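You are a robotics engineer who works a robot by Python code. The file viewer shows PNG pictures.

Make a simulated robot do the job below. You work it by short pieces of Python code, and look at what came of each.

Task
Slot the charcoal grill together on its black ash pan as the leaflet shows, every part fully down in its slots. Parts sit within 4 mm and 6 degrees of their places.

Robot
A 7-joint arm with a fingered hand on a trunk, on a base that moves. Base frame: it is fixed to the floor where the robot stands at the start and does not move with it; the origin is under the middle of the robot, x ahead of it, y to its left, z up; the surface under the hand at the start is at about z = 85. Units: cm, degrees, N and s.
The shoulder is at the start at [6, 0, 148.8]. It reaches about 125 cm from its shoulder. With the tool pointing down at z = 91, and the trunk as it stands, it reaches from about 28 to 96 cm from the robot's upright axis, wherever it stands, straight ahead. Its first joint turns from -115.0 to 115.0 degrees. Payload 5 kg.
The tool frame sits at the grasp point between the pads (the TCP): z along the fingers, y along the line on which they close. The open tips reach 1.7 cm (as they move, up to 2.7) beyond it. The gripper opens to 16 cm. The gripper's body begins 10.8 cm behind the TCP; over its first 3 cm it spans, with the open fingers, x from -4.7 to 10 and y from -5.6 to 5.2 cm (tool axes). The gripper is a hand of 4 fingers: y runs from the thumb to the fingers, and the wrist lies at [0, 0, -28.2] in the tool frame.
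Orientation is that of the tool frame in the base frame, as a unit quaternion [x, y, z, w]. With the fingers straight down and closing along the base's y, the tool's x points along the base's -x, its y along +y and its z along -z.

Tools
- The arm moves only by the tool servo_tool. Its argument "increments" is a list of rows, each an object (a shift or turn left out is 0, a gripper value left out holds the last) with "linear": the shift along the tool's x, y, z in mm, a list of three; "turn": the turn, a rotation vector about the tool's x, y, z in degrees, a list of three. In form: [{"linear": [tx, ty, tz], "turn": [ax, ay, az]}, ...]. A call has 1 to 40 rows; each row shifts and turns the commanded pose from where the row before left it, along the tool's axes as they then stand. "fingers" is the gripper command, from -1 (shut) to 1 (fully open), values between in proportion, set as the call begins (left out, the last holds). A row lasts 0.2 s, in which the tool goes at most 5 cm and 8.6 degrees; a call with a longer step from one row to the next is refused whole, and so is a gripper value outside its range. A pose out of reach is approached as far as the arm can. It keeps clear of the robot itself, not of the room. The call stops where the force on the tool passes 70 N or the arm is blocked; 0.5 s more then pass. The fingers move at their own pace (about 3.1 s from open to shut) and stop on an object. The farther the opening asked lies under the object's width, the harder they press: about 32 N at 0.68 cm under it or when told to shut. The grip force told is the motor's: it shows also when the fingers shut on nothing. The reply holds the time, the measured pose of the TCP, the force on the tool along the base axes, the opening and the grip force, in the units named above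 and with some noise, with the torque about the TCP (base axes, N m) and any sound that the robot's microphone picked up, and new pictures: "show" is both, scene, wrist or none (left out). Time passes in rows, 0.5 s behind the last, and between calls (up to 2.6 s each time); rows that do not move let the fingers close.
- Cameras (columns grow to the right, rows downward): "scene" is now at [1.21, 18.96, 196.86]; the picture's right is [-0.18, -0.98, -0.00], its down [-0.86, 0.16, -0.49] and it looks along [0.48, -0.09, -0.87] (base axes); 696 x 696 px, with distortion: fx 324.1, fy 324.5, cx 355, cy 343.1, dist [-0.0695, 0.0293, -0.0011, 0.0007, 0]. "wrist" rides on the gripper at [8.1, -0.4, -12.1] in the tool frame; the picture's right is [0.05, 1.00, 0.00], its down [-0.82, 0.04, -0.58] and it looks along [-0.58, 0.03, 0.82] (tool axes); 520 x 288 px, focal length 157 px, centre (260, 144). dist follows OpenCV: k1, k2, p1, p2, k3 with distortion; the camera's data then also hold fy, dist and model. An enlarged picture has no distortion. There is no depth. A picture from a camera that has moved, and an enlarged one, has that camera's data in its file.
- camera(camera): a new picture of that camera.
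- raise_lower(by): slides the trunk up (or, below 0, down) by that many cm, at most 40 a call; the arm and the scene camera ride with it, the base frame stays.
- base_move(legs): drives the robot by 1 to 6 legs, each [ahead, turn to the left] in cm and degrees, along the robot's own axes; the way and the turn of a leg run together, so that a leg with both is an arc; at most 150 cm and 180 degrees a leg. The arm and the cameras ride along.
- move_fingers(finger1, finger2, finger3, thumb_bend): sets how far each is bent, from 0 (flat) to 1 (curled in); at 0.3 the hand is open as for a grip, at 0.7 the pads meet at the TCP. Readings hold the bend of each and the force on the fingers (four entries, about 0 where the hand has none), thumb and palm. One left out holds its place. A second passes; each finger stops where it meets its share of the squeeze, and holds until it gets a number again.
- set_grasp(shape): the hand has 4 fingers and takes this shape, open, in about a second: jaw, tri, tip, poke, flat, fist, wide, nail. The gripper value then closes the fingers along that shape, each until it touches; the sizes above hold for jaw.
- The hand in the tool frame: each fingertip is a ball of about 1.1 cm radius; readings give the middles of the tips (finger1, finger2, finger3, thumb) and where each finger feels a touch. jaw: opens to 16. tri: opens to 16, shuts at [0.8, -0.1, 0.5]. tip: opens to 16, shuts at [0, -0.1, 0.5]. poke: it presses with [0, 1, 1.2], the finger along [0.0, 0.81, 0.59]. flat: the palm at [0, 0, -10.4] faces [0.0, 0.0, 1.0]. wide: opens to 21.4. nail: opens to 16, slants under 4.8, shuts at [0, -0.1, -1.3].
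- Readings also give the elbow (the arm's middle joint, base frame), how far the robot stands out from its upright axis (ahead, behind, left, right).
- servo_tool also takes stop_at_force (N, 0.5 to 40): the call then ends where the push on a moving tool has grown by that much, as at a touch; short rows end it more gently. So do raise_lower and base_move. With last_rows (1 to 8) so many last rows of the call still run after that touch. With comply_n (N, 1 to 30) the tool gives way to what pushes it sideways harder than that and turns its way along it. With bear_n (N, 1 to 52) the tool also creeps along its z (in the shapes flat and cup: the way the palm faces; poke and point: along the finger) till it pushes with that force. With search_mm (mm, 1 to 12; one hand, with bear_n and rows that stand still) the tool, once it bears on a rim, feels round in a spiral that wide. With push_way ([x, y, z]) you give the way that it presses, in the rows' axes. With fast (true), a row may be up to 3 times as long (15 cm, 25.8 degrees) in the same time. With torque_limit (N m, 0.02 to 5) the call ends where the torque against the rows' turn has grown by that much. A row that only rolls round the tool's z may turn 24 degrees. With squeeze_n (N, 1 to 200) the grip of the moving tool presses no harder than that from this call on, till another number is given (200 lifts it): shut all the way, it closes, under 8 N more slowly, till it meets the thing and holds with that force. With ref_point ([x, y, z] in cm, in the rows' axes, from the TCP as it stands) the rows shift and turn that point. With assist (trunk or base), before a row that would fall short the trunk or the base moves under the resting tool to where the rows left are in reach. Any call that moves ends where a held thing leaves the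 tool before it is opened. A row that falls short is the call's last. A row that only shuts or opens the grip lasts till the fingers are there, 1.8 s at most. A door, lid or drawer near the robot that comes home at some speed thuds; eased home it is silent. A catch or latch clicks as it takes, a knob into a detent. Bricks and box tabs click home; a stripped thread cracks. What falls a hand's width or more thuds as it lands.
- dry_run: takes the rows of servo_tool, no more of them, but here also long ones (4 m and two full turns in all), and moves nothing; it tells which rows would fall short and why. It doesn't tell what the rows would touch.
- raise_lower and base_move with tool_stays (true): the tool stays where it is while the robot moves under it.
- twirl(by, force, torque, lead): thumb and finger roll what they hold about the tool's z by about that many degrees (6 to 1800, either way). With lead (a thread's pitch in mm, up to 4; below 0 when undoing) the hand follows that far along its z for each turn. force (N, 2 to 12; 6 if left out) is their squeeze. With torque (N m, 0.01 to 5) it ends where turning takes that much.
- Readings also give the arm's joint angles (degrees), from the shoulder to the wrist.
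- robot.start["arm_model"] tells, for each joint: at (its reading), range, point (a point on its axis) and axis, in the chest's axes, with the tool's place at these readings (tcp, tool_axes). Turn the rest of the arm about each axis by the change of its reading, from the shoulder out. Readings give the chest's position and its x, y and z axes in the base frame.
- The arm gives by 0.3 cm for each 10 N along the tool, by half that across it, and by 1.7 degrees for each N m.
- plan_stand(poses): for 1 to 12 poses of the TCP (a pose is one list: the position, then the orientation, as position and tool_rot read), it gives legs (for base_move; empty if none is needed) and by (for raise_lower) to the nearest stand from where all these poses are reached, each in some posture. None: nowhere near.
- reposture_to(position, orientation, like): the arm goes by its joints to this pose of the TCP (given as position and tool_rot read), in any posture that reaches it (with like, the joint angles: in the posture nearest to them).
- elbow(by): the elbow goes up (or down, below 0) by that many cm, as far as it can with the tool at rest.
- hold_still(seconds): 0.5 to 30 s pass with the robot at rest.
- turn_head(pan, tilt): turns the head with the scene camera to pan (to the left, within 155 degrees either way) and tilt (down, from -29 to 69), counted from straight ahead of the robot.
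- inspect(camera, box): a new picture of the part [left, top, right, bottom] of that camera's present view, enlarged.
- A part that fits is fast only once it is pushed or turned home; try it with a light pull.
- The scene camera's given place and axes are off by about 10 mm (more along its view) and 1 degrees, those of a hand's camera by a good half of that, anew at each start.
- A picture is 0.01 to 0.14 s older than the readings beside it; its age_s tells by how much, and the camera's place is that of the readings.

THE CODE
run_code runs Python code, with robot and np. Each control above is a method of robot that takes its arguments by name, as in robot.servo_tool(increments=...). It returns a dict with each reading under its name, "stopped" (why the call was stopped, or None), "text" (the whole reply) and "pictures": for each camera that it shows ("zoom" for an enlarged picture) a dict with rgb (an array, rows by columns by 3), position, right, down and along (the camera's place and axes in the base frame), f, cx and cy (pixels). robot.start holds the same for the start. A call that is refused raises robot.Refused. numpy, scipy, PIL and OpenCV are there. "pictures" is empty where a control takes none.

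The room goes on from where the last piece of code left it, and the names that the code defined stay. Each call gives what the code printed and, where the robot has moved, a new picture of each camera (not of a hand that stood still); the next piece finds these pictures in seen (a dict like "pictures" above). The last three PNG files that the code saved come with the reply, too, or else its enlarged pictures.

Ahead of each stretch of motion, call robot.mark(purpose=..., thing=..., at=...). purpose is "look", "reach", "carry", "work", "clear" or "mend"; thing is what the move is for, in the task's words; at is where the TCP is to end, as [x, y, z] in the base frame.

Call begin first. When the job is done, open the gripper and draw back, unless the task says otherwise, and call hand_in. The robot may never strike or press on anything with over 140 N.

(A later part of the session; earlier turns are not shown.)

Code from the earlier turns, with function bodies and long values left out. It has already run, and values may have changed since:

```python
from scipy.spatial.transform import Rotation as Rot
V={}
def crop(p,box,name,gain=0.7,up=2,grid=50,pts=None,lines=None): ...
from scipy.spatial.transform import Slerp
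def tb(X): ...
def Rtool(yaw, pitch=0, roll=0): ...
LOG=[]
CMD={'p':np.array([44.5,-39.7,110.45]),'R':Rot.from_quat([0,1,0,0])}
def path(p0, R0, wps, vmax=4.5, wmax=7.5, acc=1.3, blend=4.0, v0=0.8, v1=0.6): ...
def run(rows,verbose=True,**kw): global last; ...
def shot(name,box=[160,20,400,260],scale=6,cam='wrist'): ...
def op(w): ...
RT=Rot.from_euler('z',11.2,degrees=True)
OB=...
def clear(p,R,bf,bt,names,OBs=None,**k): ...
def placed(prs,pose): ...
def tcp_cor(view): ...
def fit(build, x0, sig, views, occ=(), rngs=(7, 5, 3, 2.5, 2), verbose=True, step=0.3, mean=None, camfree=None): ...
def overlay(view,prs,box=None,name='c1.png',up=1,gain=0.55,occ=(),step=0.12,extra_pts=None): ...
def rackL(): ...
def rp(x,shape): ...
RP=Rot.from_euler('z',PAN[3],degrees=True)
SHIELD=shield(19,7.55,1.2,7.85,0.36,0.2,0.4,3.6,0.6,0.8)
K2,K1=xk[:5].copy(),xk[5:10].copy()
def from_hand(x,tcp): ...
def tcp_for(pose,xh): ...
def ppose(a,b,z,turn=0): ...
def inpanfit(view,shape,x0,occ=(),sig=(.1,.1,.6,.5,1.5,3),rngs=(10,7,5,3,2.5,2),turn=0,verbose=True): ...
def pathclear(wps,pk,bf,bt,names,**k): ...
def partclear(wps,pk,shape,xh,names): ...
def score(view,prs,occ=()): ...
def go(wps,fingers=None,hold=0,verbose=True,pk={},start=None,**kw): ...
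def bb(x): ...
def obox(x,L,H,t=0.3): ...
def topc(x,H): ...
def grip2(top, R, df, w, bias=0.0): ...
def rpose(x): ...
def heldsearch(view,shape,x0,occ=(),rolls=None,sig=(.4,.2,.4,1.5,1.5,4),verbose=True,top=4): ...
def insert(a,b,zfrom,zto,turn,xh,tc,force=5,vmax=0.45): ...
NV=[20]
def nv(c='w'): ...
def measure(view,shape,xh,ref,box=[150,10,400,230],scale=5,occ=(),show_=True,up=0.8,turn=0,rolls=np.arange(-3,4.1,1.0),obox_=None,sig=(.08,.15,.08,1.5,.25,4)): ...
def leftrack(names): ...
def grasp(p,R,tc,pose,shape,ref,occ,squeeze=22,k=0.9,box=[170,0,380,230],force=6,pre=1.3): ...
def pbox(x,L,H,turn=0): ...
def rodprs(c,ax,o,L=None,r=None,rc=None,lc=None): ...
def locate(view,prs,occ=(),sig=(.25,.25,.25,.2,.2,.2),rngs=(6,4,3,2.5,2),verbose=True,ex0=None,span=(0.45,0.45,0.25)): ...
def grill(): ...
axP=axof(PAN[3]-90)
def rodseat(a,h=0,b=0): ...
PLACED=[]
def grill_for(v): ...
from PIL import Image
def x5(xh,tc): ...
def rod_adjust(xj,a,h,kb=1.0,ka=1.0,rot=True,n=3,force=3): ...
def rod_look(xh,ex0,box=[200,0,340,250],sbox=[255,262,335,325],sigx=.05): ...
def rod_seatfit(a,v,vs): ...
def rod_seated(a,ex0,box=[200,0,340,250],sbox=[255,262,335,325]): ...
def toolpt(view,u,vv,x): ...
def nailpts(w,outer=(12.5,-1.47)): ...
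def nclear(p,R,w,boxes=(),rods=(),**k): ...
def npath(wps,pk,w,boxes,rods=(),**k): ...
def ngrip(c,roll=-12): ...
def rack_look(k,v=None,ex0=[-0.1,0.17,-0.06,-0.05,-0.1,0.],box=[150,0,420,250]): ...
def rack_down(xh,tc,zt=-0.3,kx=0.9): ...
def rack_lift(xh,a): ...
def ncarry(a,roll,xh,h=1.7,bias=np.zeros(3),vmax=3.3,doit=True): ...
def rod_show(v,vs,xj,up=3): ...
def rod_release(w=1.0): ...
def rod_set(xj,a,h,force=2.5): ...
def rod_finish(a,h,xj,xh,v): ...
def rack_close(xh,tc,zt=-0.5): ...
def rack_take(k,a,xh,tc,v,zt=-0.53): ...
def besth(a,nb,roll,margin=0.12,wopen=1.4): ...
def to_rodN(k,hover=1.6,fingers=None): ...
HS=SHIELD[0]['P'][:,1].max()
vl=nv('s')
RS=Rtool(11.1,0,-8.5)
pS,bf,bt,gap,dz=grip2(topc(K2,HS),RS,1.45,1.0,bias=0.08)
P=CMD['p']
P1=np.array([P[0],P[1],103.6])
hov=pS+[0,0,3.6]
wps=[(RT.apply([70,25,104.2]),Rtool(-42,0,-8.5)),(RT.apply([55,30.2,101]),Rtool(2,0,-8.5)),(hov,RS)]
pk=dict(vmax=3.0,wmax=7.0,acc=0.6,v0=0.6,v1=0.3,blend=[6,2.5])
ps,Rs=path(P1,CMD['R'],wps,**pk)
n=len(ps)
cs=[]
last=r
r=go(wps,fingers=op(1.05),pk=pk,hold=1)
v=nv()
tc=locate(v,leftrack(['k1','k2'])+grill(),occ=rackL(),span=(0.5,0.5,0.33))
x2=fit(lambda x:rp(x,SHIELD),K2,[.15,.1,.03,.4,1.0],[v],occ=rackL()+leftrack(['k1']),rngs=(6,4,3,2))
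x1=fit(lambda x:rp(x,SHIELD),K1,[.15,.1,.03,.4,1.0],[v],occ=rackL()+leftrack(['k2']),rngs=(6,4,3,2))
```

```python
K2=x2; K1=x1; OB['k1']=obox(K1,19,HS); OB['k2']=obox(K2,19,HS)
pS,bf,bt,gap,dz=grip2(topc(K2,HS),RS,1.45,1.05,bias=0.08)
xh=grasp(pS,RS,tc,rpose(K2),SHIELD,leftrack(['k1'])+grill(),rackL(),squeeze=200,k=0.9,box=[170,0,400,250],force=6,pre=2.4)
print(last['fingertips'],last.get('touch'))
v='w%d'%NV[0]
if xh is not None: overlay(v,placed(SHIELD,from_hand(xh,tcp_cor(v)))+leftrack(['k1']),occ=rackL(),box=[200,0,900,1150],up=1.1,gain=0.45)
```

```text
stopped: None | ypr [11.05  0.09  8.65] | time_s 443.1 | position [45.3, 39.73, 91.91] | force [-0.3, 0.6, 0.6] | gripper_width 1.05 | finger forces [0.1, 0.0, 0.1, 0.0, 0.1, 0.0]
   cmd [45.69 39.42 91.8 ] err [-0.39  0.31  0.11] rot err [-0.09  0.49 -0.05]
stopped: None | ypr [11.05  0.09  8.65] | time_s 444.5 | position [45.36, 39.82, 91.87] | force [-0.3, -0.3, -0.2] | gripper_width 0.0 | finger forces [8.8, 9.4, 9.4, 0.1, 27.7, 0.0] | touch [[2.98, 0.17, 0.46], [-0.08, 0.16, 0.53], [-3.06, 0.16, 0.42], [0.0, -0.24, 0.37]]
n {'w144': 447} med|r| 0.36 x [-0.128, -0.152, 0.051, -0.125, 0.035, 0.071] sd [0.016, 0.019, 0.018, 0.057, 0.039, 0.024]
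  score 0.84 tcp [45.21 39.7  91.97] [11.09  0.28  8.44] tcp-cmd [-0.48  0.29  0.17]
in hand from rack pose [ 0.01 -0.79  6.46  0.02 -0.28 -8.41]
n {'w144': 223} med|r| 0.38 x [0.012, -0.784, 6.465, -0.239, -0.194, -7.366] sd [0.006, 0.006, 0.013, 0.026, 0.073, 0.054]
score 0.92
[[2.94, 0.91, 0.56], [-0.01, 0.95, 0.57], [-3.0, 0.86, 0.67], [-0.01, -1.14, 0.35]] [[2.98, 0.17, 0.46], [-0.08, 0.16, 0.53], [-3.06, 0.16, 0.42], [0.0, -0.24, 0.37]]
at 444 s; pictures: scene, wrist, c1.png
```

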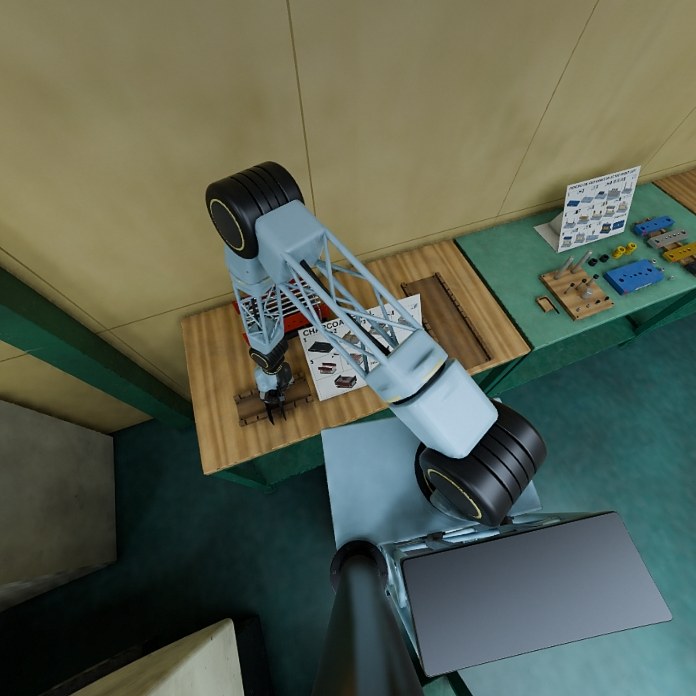

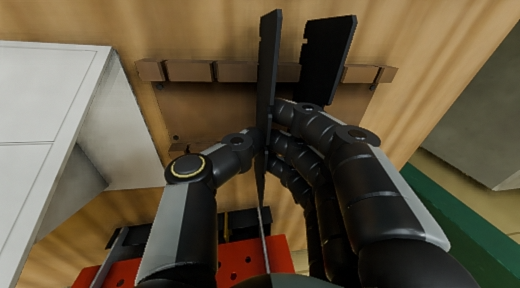

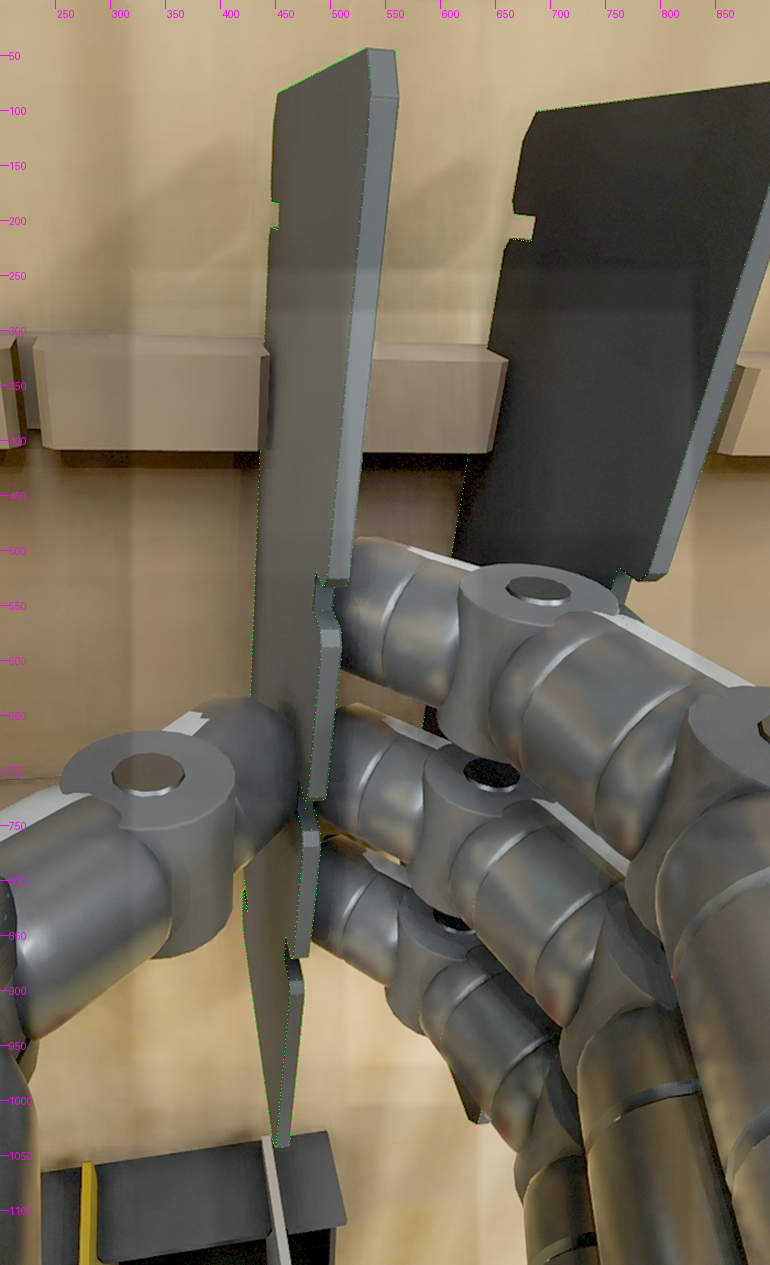

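```python
OB['rods']=(ppose(0,0,14.2)[0],RP,np.array([6.7,14,0.65]))
ZS=11.4
def shield_carry(b,xh,hover=15.9,bias=np.array([-0.25,0.15,-0.1]),extra=()):
    pT,RT_=tcp_for(ppose(0,b,hover),xh); pT=pT-bias; P=CMD['p']; t0=tb(P); tT=tb(pT); zt=pT[2]+1.0
    Rm=Slerp([0,1],Rot.concatenate([CMD['R'],RT_]))
    if b<0: wps=[(P+[0,0,4.5],CMD['R']),(RT.apply([58,t0[1],zt]),Rm(0.3)),(RT.apply([80,t0[1]-2,zt]),Rm(0.7)),(pT+[0,0,1.0]+RP.apply([0,1.5,0]),RT_),(pT,RT_)]; bl=[2,5,9,1.0]
    else: wps=[(P+[0,0,4.5],CMD['R']),(RT.apply([58,t0[1],zt]),Rm(0.4)),(pT+[0,0,1.0]+RP.apply([-1.5,0,0]),RT_),(pT,RT_)]; bl=[2,5,1.0]
    pk=dict(vmax=3.8,wmax=5,acc=0.5,v0=0.5,v1=0.3,blend=bl)
    names=['leaf','RWN','RWF','EWL','EWR','rods']+list(extra)
    c=pathclear(wps,pk,0.7,0.7,names); m=partclear(wps,pk,SHIELD,xh,names)
    assert c['leaf']>3 and m['leaf']>3 and min(m.values())>0.6
    robot.mark(purpose='carry',thing='shield',at=[float(x) for x in tcp_for(ppose(0,b,ZS),xh)[0]])
    return go(wps,pk=pk,hold=1)
r=shield_carry(-15.2,xh,extra=['k1']); print(r['fingertips'])
v=nv(); Gw=grill()+sum([rodprs(rodseat(a),axP,CMD['p']+CMD['R'].apply([8.1,-0.4,-12.1])) for a in PLACED],[])
xh,tc=measure(v,SHIELD,xh,Gw,box=[170,0,420,250],up=0.9,rolls=np.arange(-2,2.1,1.0))
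```

```text
rows 25 clearance {'leaf': 5.3, 'RWN': 6.46, 'RWF': 7.08, 'EWL': 6.97, 'EWR': 6.0, 'rods': 5.55, 'k1': 0.95}
part clearance {'leaf': 11.15, 'RWN': 1.42, 'RWF': 1.43, 'EWL': 2.92, 'EWR': 2.39, 'rods': 1.66, 'k1': 4.51}
stopped: None | ypr [14.79  0.88  7.51] | time_s 449.8 | position [81.27, 20.61, 107.11] | force [0.6, -0.1, -3.1] | gripper_width 0.0 | finger forces [9.5, 9.1, 10.0, 0.1, 28.4, 0.0] | touch [[3.0, 0.04, 0.49], [-0.01, 0.12, 0.51], [-3.0, 0.07, 0.49], [0.04, -0.22, 0.42]]
   cmd [ 81.25  20.12 107.43] err [ 0.02  0.49 -0.32] rot err [-0.04  0.73 -0.25]
[[2.94, 0.91, 0.56], [-0.01, 0.95, 0.57], [-3.02, 0.77, 0.64], [-0.01, -1.14, 0.35]]
n {'w145': 2052} med|r| 0.45 x [-0.208, -0.006, 0.003, -0.045, -0.023, 0.04] sd [0.009, 0.014, 0.016, 0.032, 0.02, 0.012]
  score 0.85 tcp [ 80.87  20.39 107.25] [14.83  0.75  7.38] tcp-cmd [-0.39  0.27 -0.18]
n {'w145': 233} med|r| 0.22 x [-0.004, -0.805, 6.471, -0.591, -0.276, -7.506] sd [0.007, 0.005, 0.014, 0.025, 0.08, 0.05]
held score 0.88 part in pan [ -0.15 -15.07  15.81  -0.57   0.56  -0.14]
at 450 s; pictures: scene, wrist, c1.png
```

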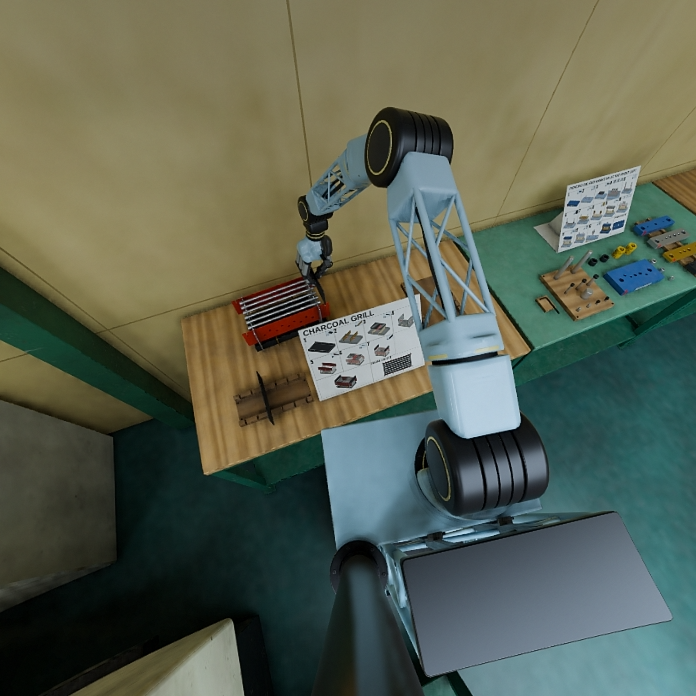

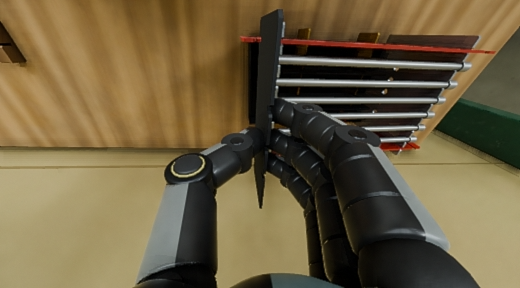

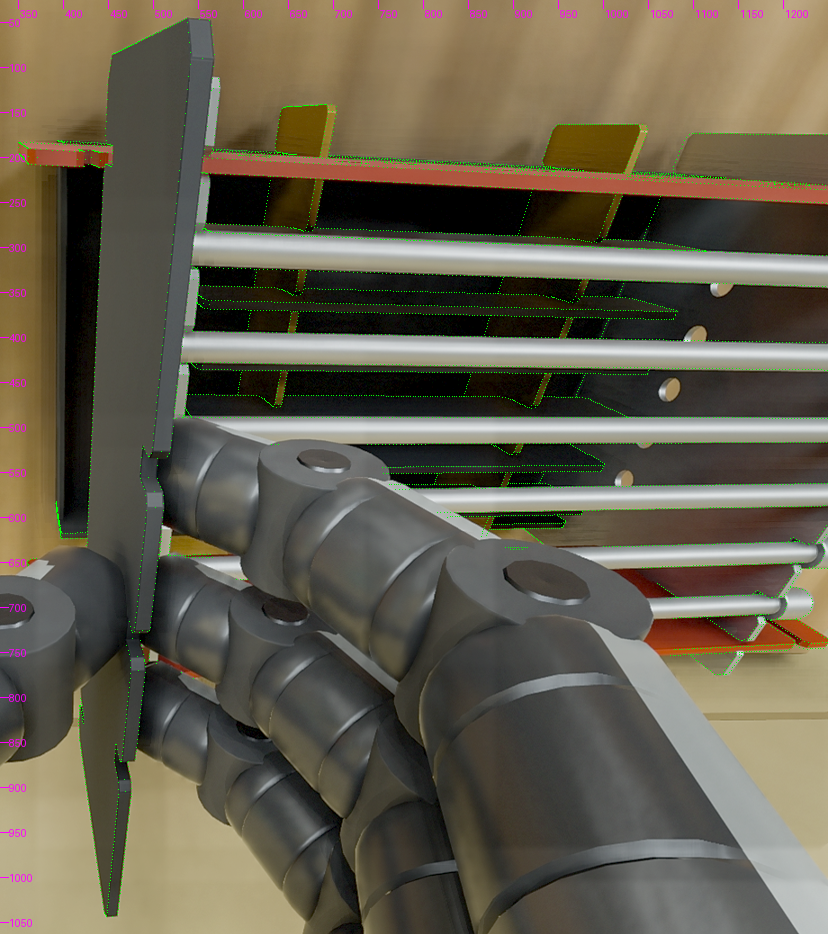

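```python
r=insert(0.03,-15.22,15.0,11.25,0,xh,tc,force=7,vmax=0.45); print(r['force'],r['moment'])
v=nv(); xh2,tc=measure(v,SHIELD,xh,Gw,box=[170,0,420,250],up=0.9,rolls=np.arange(-2,2.1,1.0))
```

```text
stopped: None | ypr [15.37  0.84  7.52] | time_s 452.5 | position [81.27, 20.39, 102.74] | force [-1.4, -1.0, -1.2] | gripper_width 0.0 | finger forces [9.4, 9.4, 10.3, 0.0, 29.3, 0.1] | touch [[3.0, 0.09, 0.45], [0.02, 0.09, 0.45], [-3.05, 0.08, 0.34], [0.01, -0.17, 0.38]]
   cmd [ 81.41  19.99 102.88] err [-0.14  0.4  -0.14] rot err [-0.28  0.69 -0.06]
part z by reading 11.44 aim 11.25
[-1.4, -1.0, -1.2] [-0.02, -0.02, -0.03]
n {'w146': 1651} med|r| 0.41 x [-0.109, -0.194, 0.085, 0.043, -0.089, 0.103] sd [0.006, 0.009, 0.012, 0.026, 0.02, 0.013]
  score 0.84 tcp [ 81.04  20.25 102.79] [15.39  0.73  7.41] tcp-cmd [-0.37  0.26 -0.09]
n {'w146': 218} med|r| 0.24 x [-0.046, -0.8, 6.462, -0.507, -0.676, -7.484] sd [0.007, 0.006, 0.014, 0.026, 0.089, 0.052]
held score 0.90 part in pan [  0.02 -15.24  11.35   0.02   0.12  -0.08]
at 452 s; pictures: scene, wrist, c1.png
```

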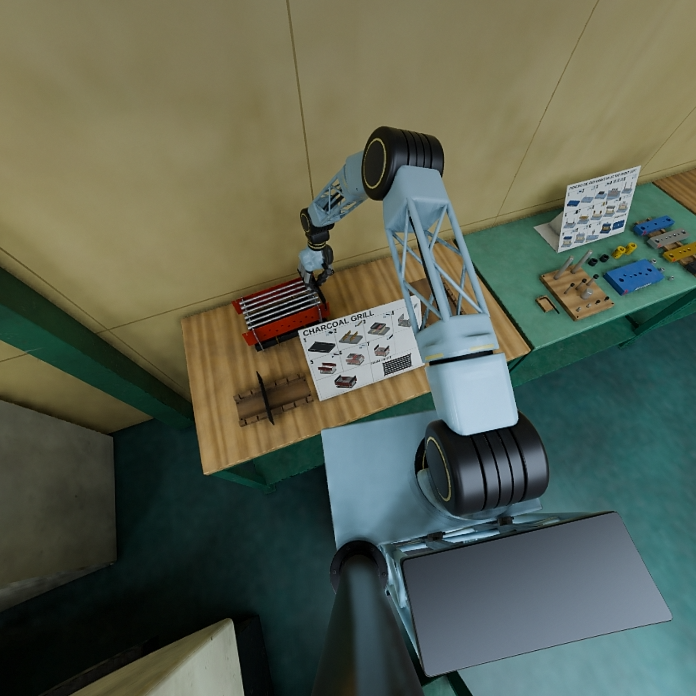

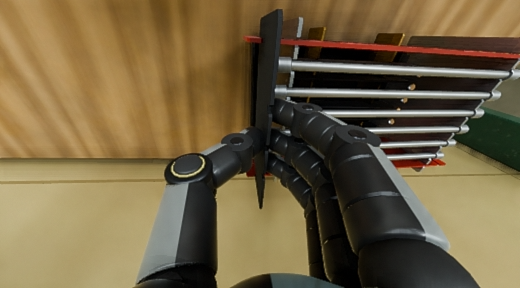

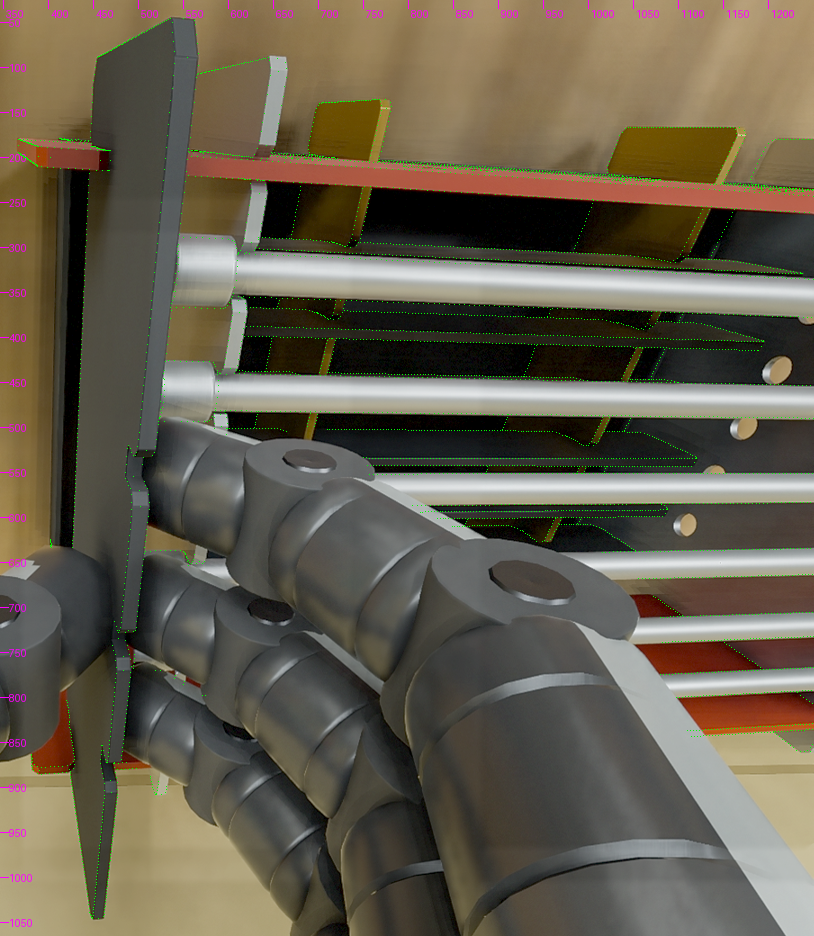

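```python
robot.mark(purpose='work',thing='shield',at=[float(x) for x in CMD['p']])
z0=last['position'][2]
r=go([(CMD['p']+[0,0,-0.6],CMD['R'])],stop_at_force=5,pk=dict(vmax=0.2,v0=0.2,v1=0.15)); print('went down %.2f'%(z0-r['position'][2]))
SH={}
def shield_release(key,b,w=1.3):
    robot.mark(purpose='clear',thing='shield',at=[float(x) for x in CMD['p']+[0,0,4]])
    r=run([{},{}],fingers=op(w))
    v=nv(); shot(v,[130,0,420,250],5); Gw=grill_for(v)+sum(SH.values(),[]); tc=locate(v,Gw,occ=placed(SHIELD,ppose(0.03,b,ZS)))
    best=[]
    for ro in (-1.7,-0.8,0,0.8,1.7):
        x,prs=inpanfit(v,SHIELD,[0.03,b,ZS,0,0,ro],occ=Gw,sig=(.1,.1,.3,.3,.4,1),rngs=(6,4,3,2),verbose=False); best.append((score(v,prs,Gw),x,prs))
    s_,x,prs=max(best,key=lambda q:q[0]); print('score %.2f'%s_,x); SH[key]=prs; OB['S'+key]=pbox(x,19,HS)
    overlay(v,Gw+prs,up=0.9,box=[100,0,1450,1150]); return x,tc
if r['stopped']: xR,tc=shield_release('R',-15.22)
```

```text
stopped: stopped in row 3: the force on the tool changed by as much a | ypr [15.37  0.84  7.52] | time_s 453.6 | position [81.28, 20.38, 102.74] | force [-1.4, 0.3, -0.6] | gripper_width 0.0 | finger forces [9.5, 9.8, 10.4, 0.0, 29.9, 0.0] | touch [[3.0, 0.16, 0.53], [-0.02, 0.09, 0.54], [-3.04, 0.11, 0.41], [0.06, -0.18, 0.41]]
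   cmd [ 81.41  19.99 102.88] err [-0.13  0.39 -0.14] rot err [-0.28  0.69 -0.06]
went down 0.00
stopped: None | ypr [15.37  0.84  7.52] | time_s 455.1 | position [81.49, 20.45, 102.78] | force [0.2, -0.4, 0.4] | gripper_width 1.33 | finger forces [0.1, 0.0, 0.0, 0.1, 0.0, 0.0]
n {'w147': 1682} med|r| 0.48 x [-0.05, -0.11, 0.059, 0.041, 0.127, 0.054] sd [0.007, 0.009, 0.011, 0.024, 0.02, 0.012]
  score 0.84 tcp [ 81.19  20.28 102.74] [15.34  0.87  7.37] tcp-cmd [-0.23  0.29 -0.14]
score 0.93 [  0.05 -15.23  11.34  -0.03   0.14  -0.01]
at 455 s; pictures: scene, wrist, c1.png
```

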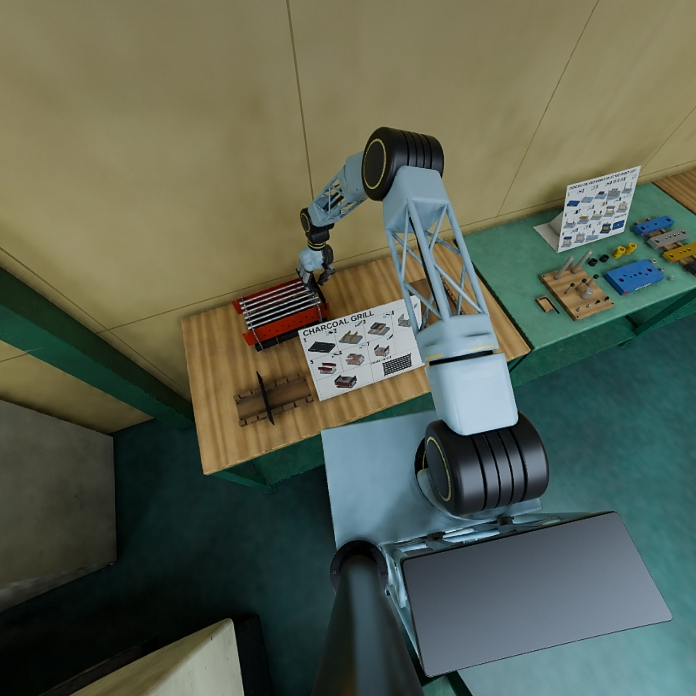

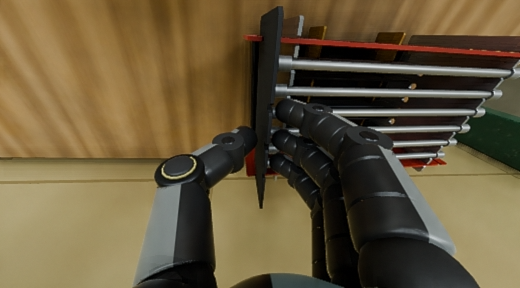

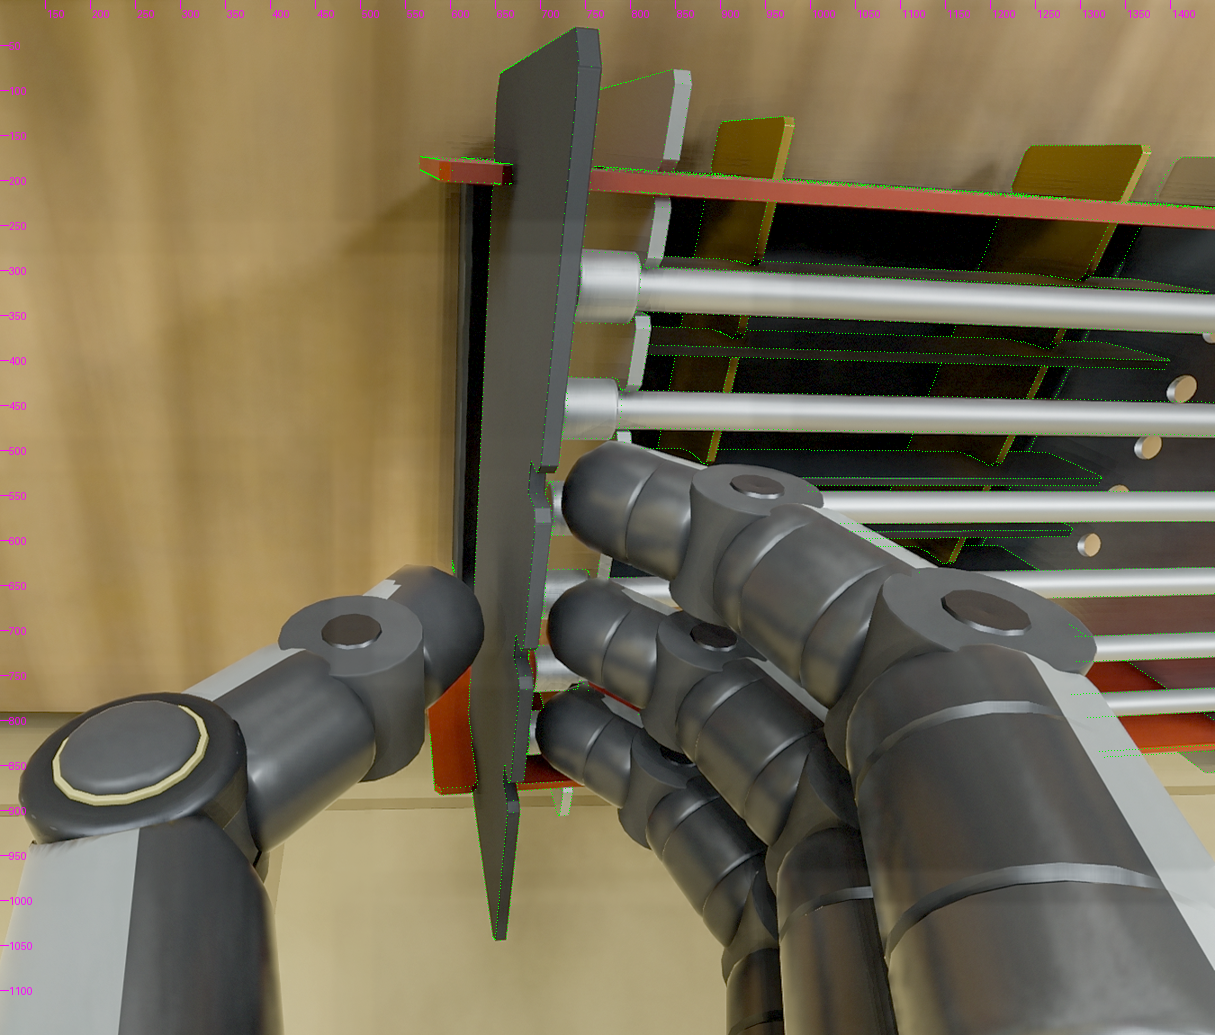

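```python
RS=Rtool(11.1,0,-7.8); pS,bf,bt,gap,dz=grip2(topc(K1,HS),RS,1.5,1.3); BL=np.array([-0.5,0.3,0.15])
P=CMD['p']; hov=pS+[0,0,3.5]-BL
wps=[(P+[0,0,4.4],CMD['R']),(RT.apply([80,27,106.5]),Rtool(13,0,-8)),(RT.apply([54,34.5,100.5]),RS),(hov,RS)]
pk=dict(vmax=4.4,wmax=6,acc=0.7,v0=0.5,v1=0.3,blend=[1.1,9,2.5])
c=pathclear(wps,pk,0.665,0.665,['leaf','SR','k1','RWN','EWL','rods']); assert c['leaf']>3 and c['SR']>0.15 and c['k1']>0.5
robot.mark(purpose='reach',thing='shield',at=[float(x) for x in pS])
r=go(wps,pk=pk,hold=1)
v=nv(); shot(v,[150,0,400,250],5)
tc=locate(v,leftrack(['k1'])+grill(),occ=rackL(),span=(0.5,0.5,0.33)); print(V[v]['ex'])
x1=fit(lambda x:rp(x,SHIELD),K1,[.15,.1,.03,.4,1.0],[v],occ=rackL(),rngs=(6,4,3,2)); print('score',score(v,rp(x1,SHIELD),rackL()),'top shift',tb(topc(x1,HS)-topc(K1,HS)))
overlay(v,rp(x1,SHIELD)+grill(),occ=rackL(),box=[200,80,900,1250],up=0.9,gain=0.45)
```

```text
rows 21 clearance {'leaf': 7.85, 'SR': 0.2, 'k1': 1.03, 'RWN': 2.77, 'EWL': 2.59, 'rods': 1.51}
stopped: None | ypr [11.31  0.51  7.66] | time_s 459.6 | position [44.39, 44.31, 95.27] | force [-1.2, 0.0, 0.1] | gripper_width 1.29 | finger forces [0.0, 0.0, 0.0, 0.1, 0.1, 0.0]
   cmd [44.78 43.9  95.24] err [-0.39  0.41  0.03] rot err [-0.24  0.47  0.21]
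n {'w148': 517} med|r| 0.35 x [-0.128, -0.251, -0.066, -0.004, 0.037, 0.011] sd [0.015, 0.014, 0.022, 0.046, 0.044, 0.015]
  score 0.89 tcp [44.36 44.05 95.37] [11.32  0.59  7.64] tcp-cmd [-0.42  0.15  0.13]
[-0.13 -0.25 -0.07 -0.    0.04  0.01]
n {'w148': 230} med|r| 0.34 x [44.267, 44.283, 85.458, 11.072, 0.111] sd [0.005, 0.006, 0.017, 0.03, 0.06]
score 0.9096201755934509 top shift [-0.    0.   -0.01]
at 460 s; pictures: scene, wrist, c1.png
```

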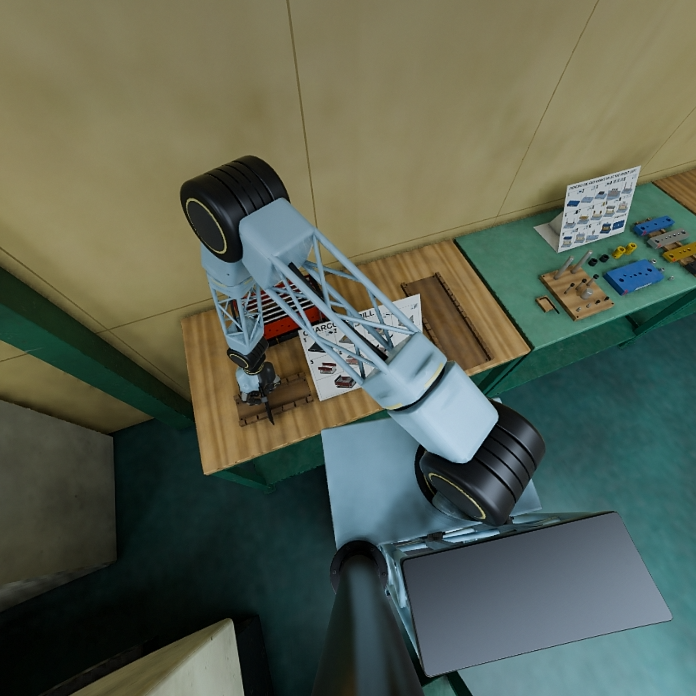

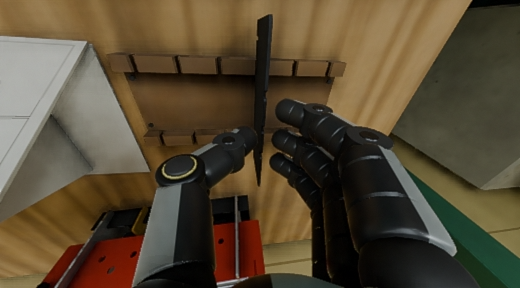

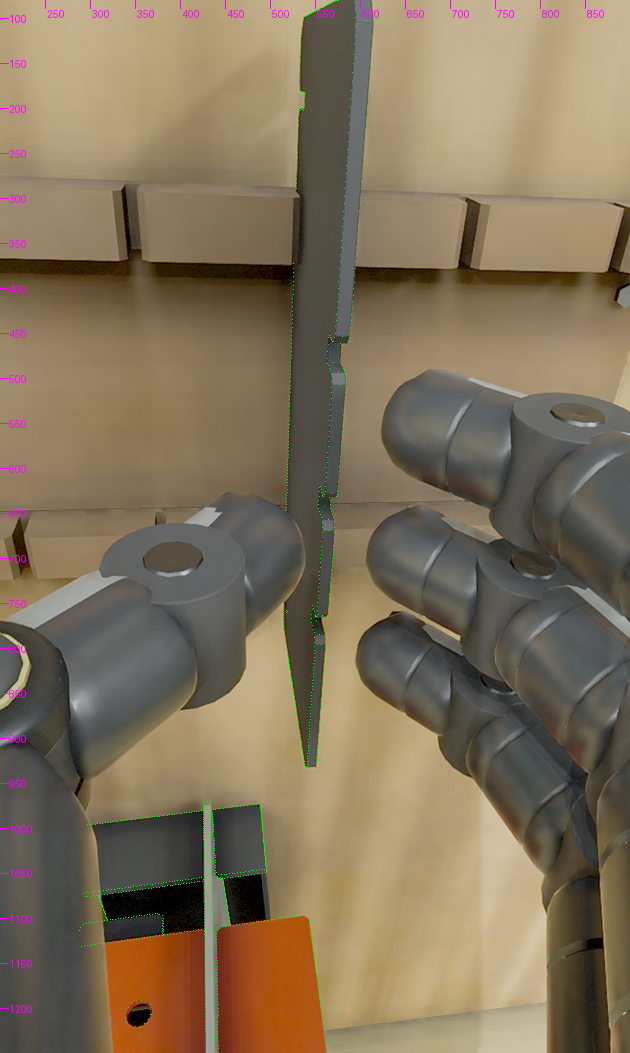

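```python
K1=x1; pS,bf,bt,gap,dz=grip2(topc(K1,HS),RS,1.5,1.3)
xh=grasp(pS,RS,tc,rpose(K1),SHIELD,grill(),rackL(),squeeze=200,k=1.0,box=[170,0,400,280],force=6,pre=2.4)
print(last['fingertips'],last.get('touch'))
v='w%d'%NV[0]
if xh is not None: overlay(v,placed(SHIELD,from_hand(xh,tcp_cor(v)))+grill(),occ=rackL(),box=[100,0,900,1400],up=0.8,gain=0.45)
```

```text
stopped: None | ypr [11.31  0.51  7.66] | time_s 461.8 | position [44.5, 44.44, 91.89] | force [1.1, -0.2, -0.1] | gripper_width 1.29 | finger forces [0.1, 0.0, 0.0, 0.0, 0.0, 0.0]
   cmd [44.7  44.05 91.74] err [-0.2   0.39  0.15] rot err [-0.38  0.75  0.32]
stopped: None | ypr [11.31  0.51  7.66] | time_s 463.6 | position [44.41, 44.54, 91.89] | force [-0.2, -1.1, 0.7] | gripper_width 0.02 | finger forces [8.7, 9.1, 9.3, 0.0, 27.6, 0.0] | touch [[3.0, 0.19, 0.52], [-0.01, 0.18, 0.53], [-2.99, 0.14, 0.55], [-0.02, -0.1, 0.55]]
n {'w149': 263} med|r| 0.30 x [-0.373, -0.09, 0.035, -0.083, 0.02, 0.001] sd [0.083, 0.044, 0.083, 0.078, 0.155, 0.081]
  score 0.79 tcp [44.19 44.3  91.93] [11.29  0.51  7.51] tcp-cmd [-0.51  0.24  0.19]
in hand from rack pose [-0.13 -0.87  6.41 -0.14 -0.54 -7.39]
n {'w149': 127} med|r| 0.21 x [-0.059, -0.839, 6.416, -0.187, -0.452, -6.987] sd [0.011, 0.006, 0.042, 0.036, 0.145, 0.069]
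score 0.54
[[3.01, 0.99, 0.6], [-0.04, 1.03, 0.62], [-3.04, 0.97, 0.57], [0.03, -1.06, 0.34]] [[3.0, 0.19, 0.52], [-0.01, 0.18, 0.53], [-2.99, 0.14, 0.55], [-0.02, -0.1, 0.55]]
at 464 s; pictures: scene, wrist, c1.png
```

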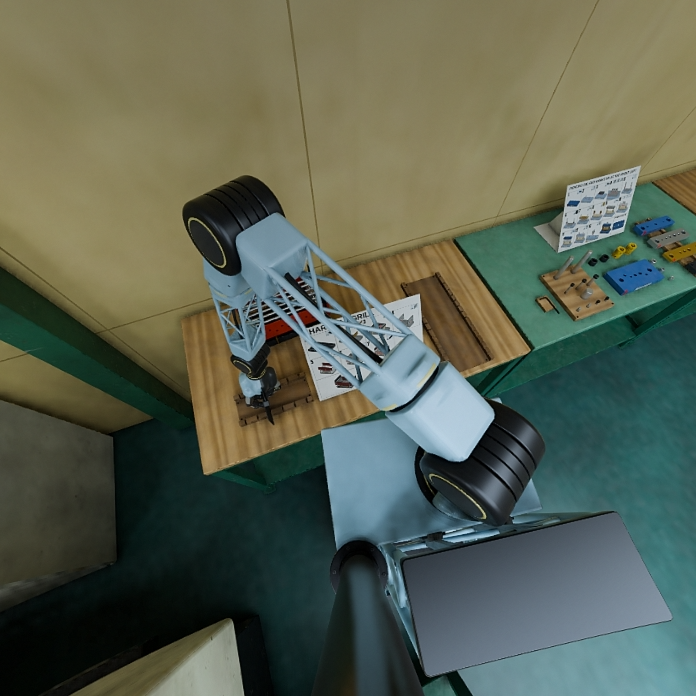

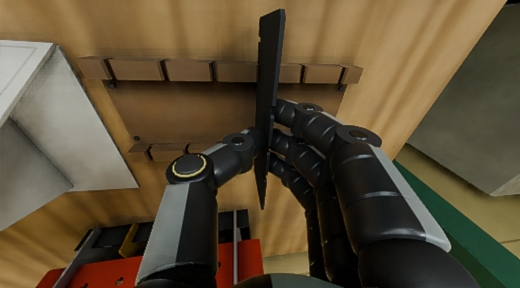

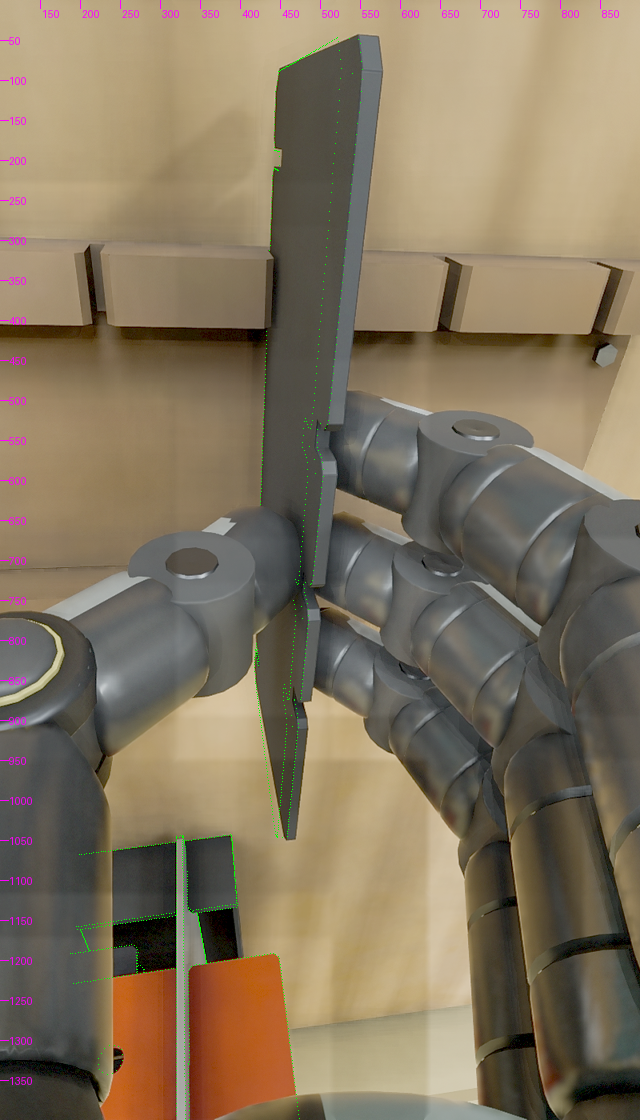

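```python
xh,prs=heldsearch(v,SHIELD,np.array([-0.03,-0.82,6.44,-0.2,-0.3,-8.3]),occ=rackL(),rolls=np.arange(-2,2.1,0.5))
s_=score(v,prs,rackL()); print(s_,xh); assert s_>0.82
r=shield_carry(15.2,xh,hover=15.7,bias=np.array([-0.38,0.27,-0.15]),extra=['SR']); print(r['fingertips'])
v=nv(); Gw=grill()+sum([rodprs(rodseat(a),axP,CMD['p']+CMD['R'].apply([8.1,-0.4,-12.1])) for a in PLACED],[])+SH['R']
xh,tc=measure(v,SHIELD,xh,Gw,box=[90,0,340,250],up=0.9,rolls=np.arange(-2,2.1,1.0))
```

```text
n {'w149': 230} med|r| 0.38 x [-0.01, -0.84, 6.277, -0.198, -0.367, -9.051] sd [0.006, 0.006, 0.013, 0.026, 0.074, 0.054]
  held scores [0.93, 0.93, 0.93, 0.93]
0.9260999550137557 [-0.01 -0.84  6.28 -0.2  -0.37 -9.05]
rows 19 clearance {'leaf': 10.12, 'RWN': 6.1, 'RWF': 6.76, 'EWL': 5.21, 'EWR': 22.59, 'rods': 4.86, 'SR': 23.42}
part clearance {'leaf': 17.01, 'RWN': 1.24, 'RWF': 1.22, 'EWL': 2.43, 'EWR': 27.05, 'rods': 1.22, 'SR': 29.76}
stopped: None | ypr [14.96  1.01  9.05] | time_s 467.9 | position [73.32, 49.86, 106.87] | force [0.2, -0.3, -2.1] | gripper_width 0.02 | finger forces [8.9, 9.1, 9.1, 0.1, 27.2, 0.0] | touch [[3.01, 0.1, 0.46], [0.03, 0.18, 0.63], [-3.05, 0.12, 0.46], [-0.06, -0.18, 0.53]]
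   cmd [ 73.66  49.29 107.1 ] err [-0.34  0.57 -0.23] rot err [-0.18  0.66 -0.07]
[[3.01, 0.99, 0.6], [-0.04, 1.03, 0.62], [-3.04, 0.97, 0.57], [0.03, -1.06, 0.34]]
n {'w150': 2514} med|r| 0.38 x [-0.278, -0.091, -0.009, 0.039, -0.093, 0.081] sd [0.006, 0.011, 0.008, 0.024, 0.015, 0.012]
  score 0.83 tcp [ 73.05  49.65 106.99] [15.09  0.96  9.01] tcp-cmd [-0.61  0.35 -0.11]
n {'w150': 236} med|r| 0.20 x [-0.016, -0.798, 6.287, -0.27, -0.382, -8.682] sd [0.006, 0.005, 0.013, 0.025, 0.073, 0.049]
held score 0.89 part in pan [-0.26 15.38 15.74 -0.01  0.63  0.33]
at 468 s; pictures: scene, wrist, c1.png
```

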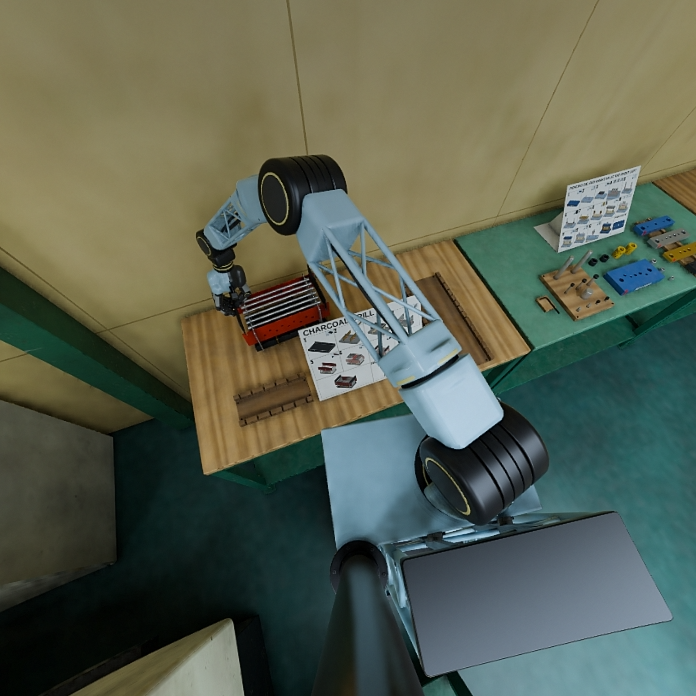

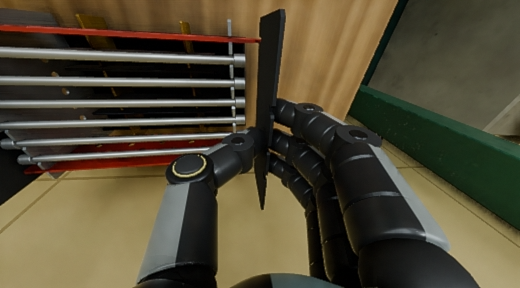

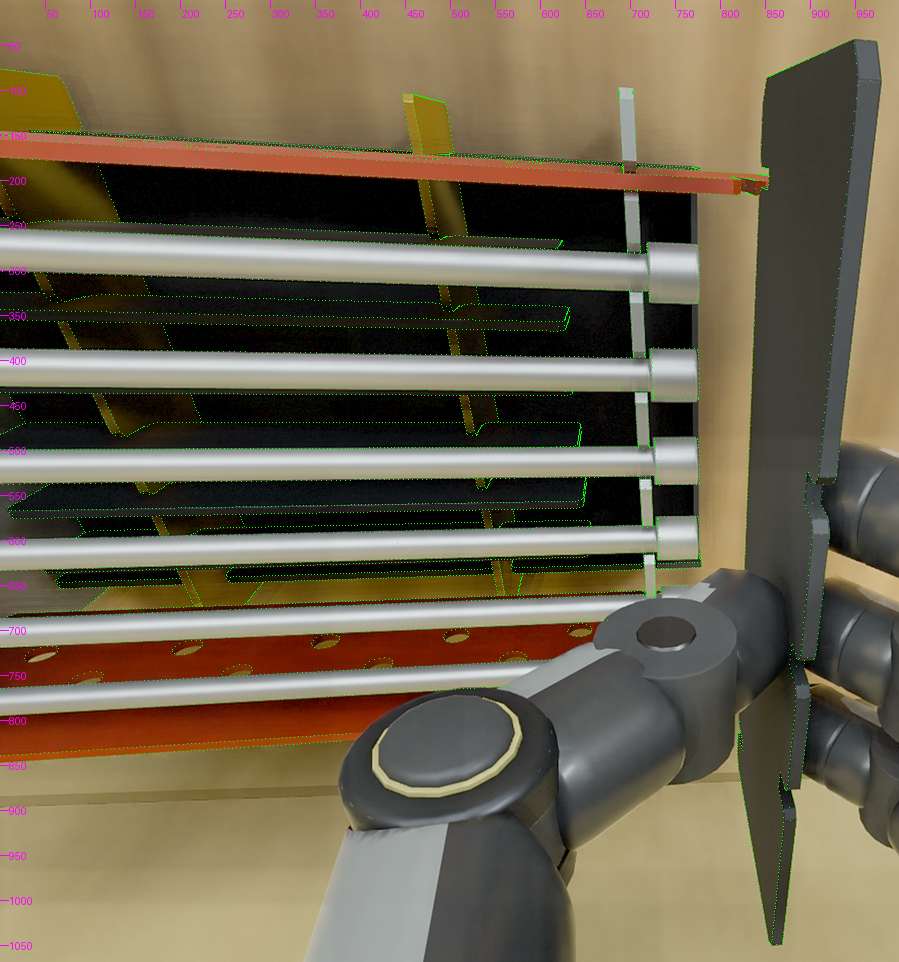

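```python
r=insert(0.03,15.18,15.0,10.85,0,xh,tc,force=7,vmax=0.45); print(r['force'],r['moment'])
v=nv(); xh2,tc=measure(v,SHIELD,xh,Gw,box=[90,0,340,250],up=0.9,rolls=np.arange(-2,2.1,1.0))
```

```text
stopped: stopped in row 13: the force on the tool changed by as much  | ypr [15.06  0.89  9.03] | time_s 471.1 | position [73.64, 49.61, 102.4] | force [-5.1, -1.1, -0.9] | gripper_width 0.02 | finger forces [9.0, 10.1, 11.0, 0.0, 29.8, 0.0] | touch [[3.0, 0.14, 0.55], [0.04, 0.24, 0.55], [-2.99, 0.19, 0.36], [0.03, -0.03, 0.5]]
   cmd [ 73.91  49.2  102.63] err [-0.27  0.41 -0.23] rot err [0.12 0.76 0.07]
part z by reading 11.27 aim 10.85
[-5.1, -1.1, -0.9] [0.01, -0.04, 0.03]
n {'w151': 1822} med|r| 0.43 x [-0.379, -0.173, 0.051, 0.003, -0.261, -0.041] sd [0.005, 0.01, 0.007, 0.025, 0.016, 0.014]
  score 0.81 tcp [ 73.32  49.53 102.65] [15.17  0.81  8.97] tcp-cmd [-0.6   0.34  0.02]
n {'w151': 221} med|r| 0.23 x [-0.05, -0.777, 6.277, -0.383, -0.84, -8.401] sd [0.007, 0.006, 0.014, 0.027, 0.083, 0.052]
held score 0.88 part in pan [ 0.02 15.22 11.41 -0.11  0.04  0.57]
at 471 s; pictures: scene, wrist, c1.png
```

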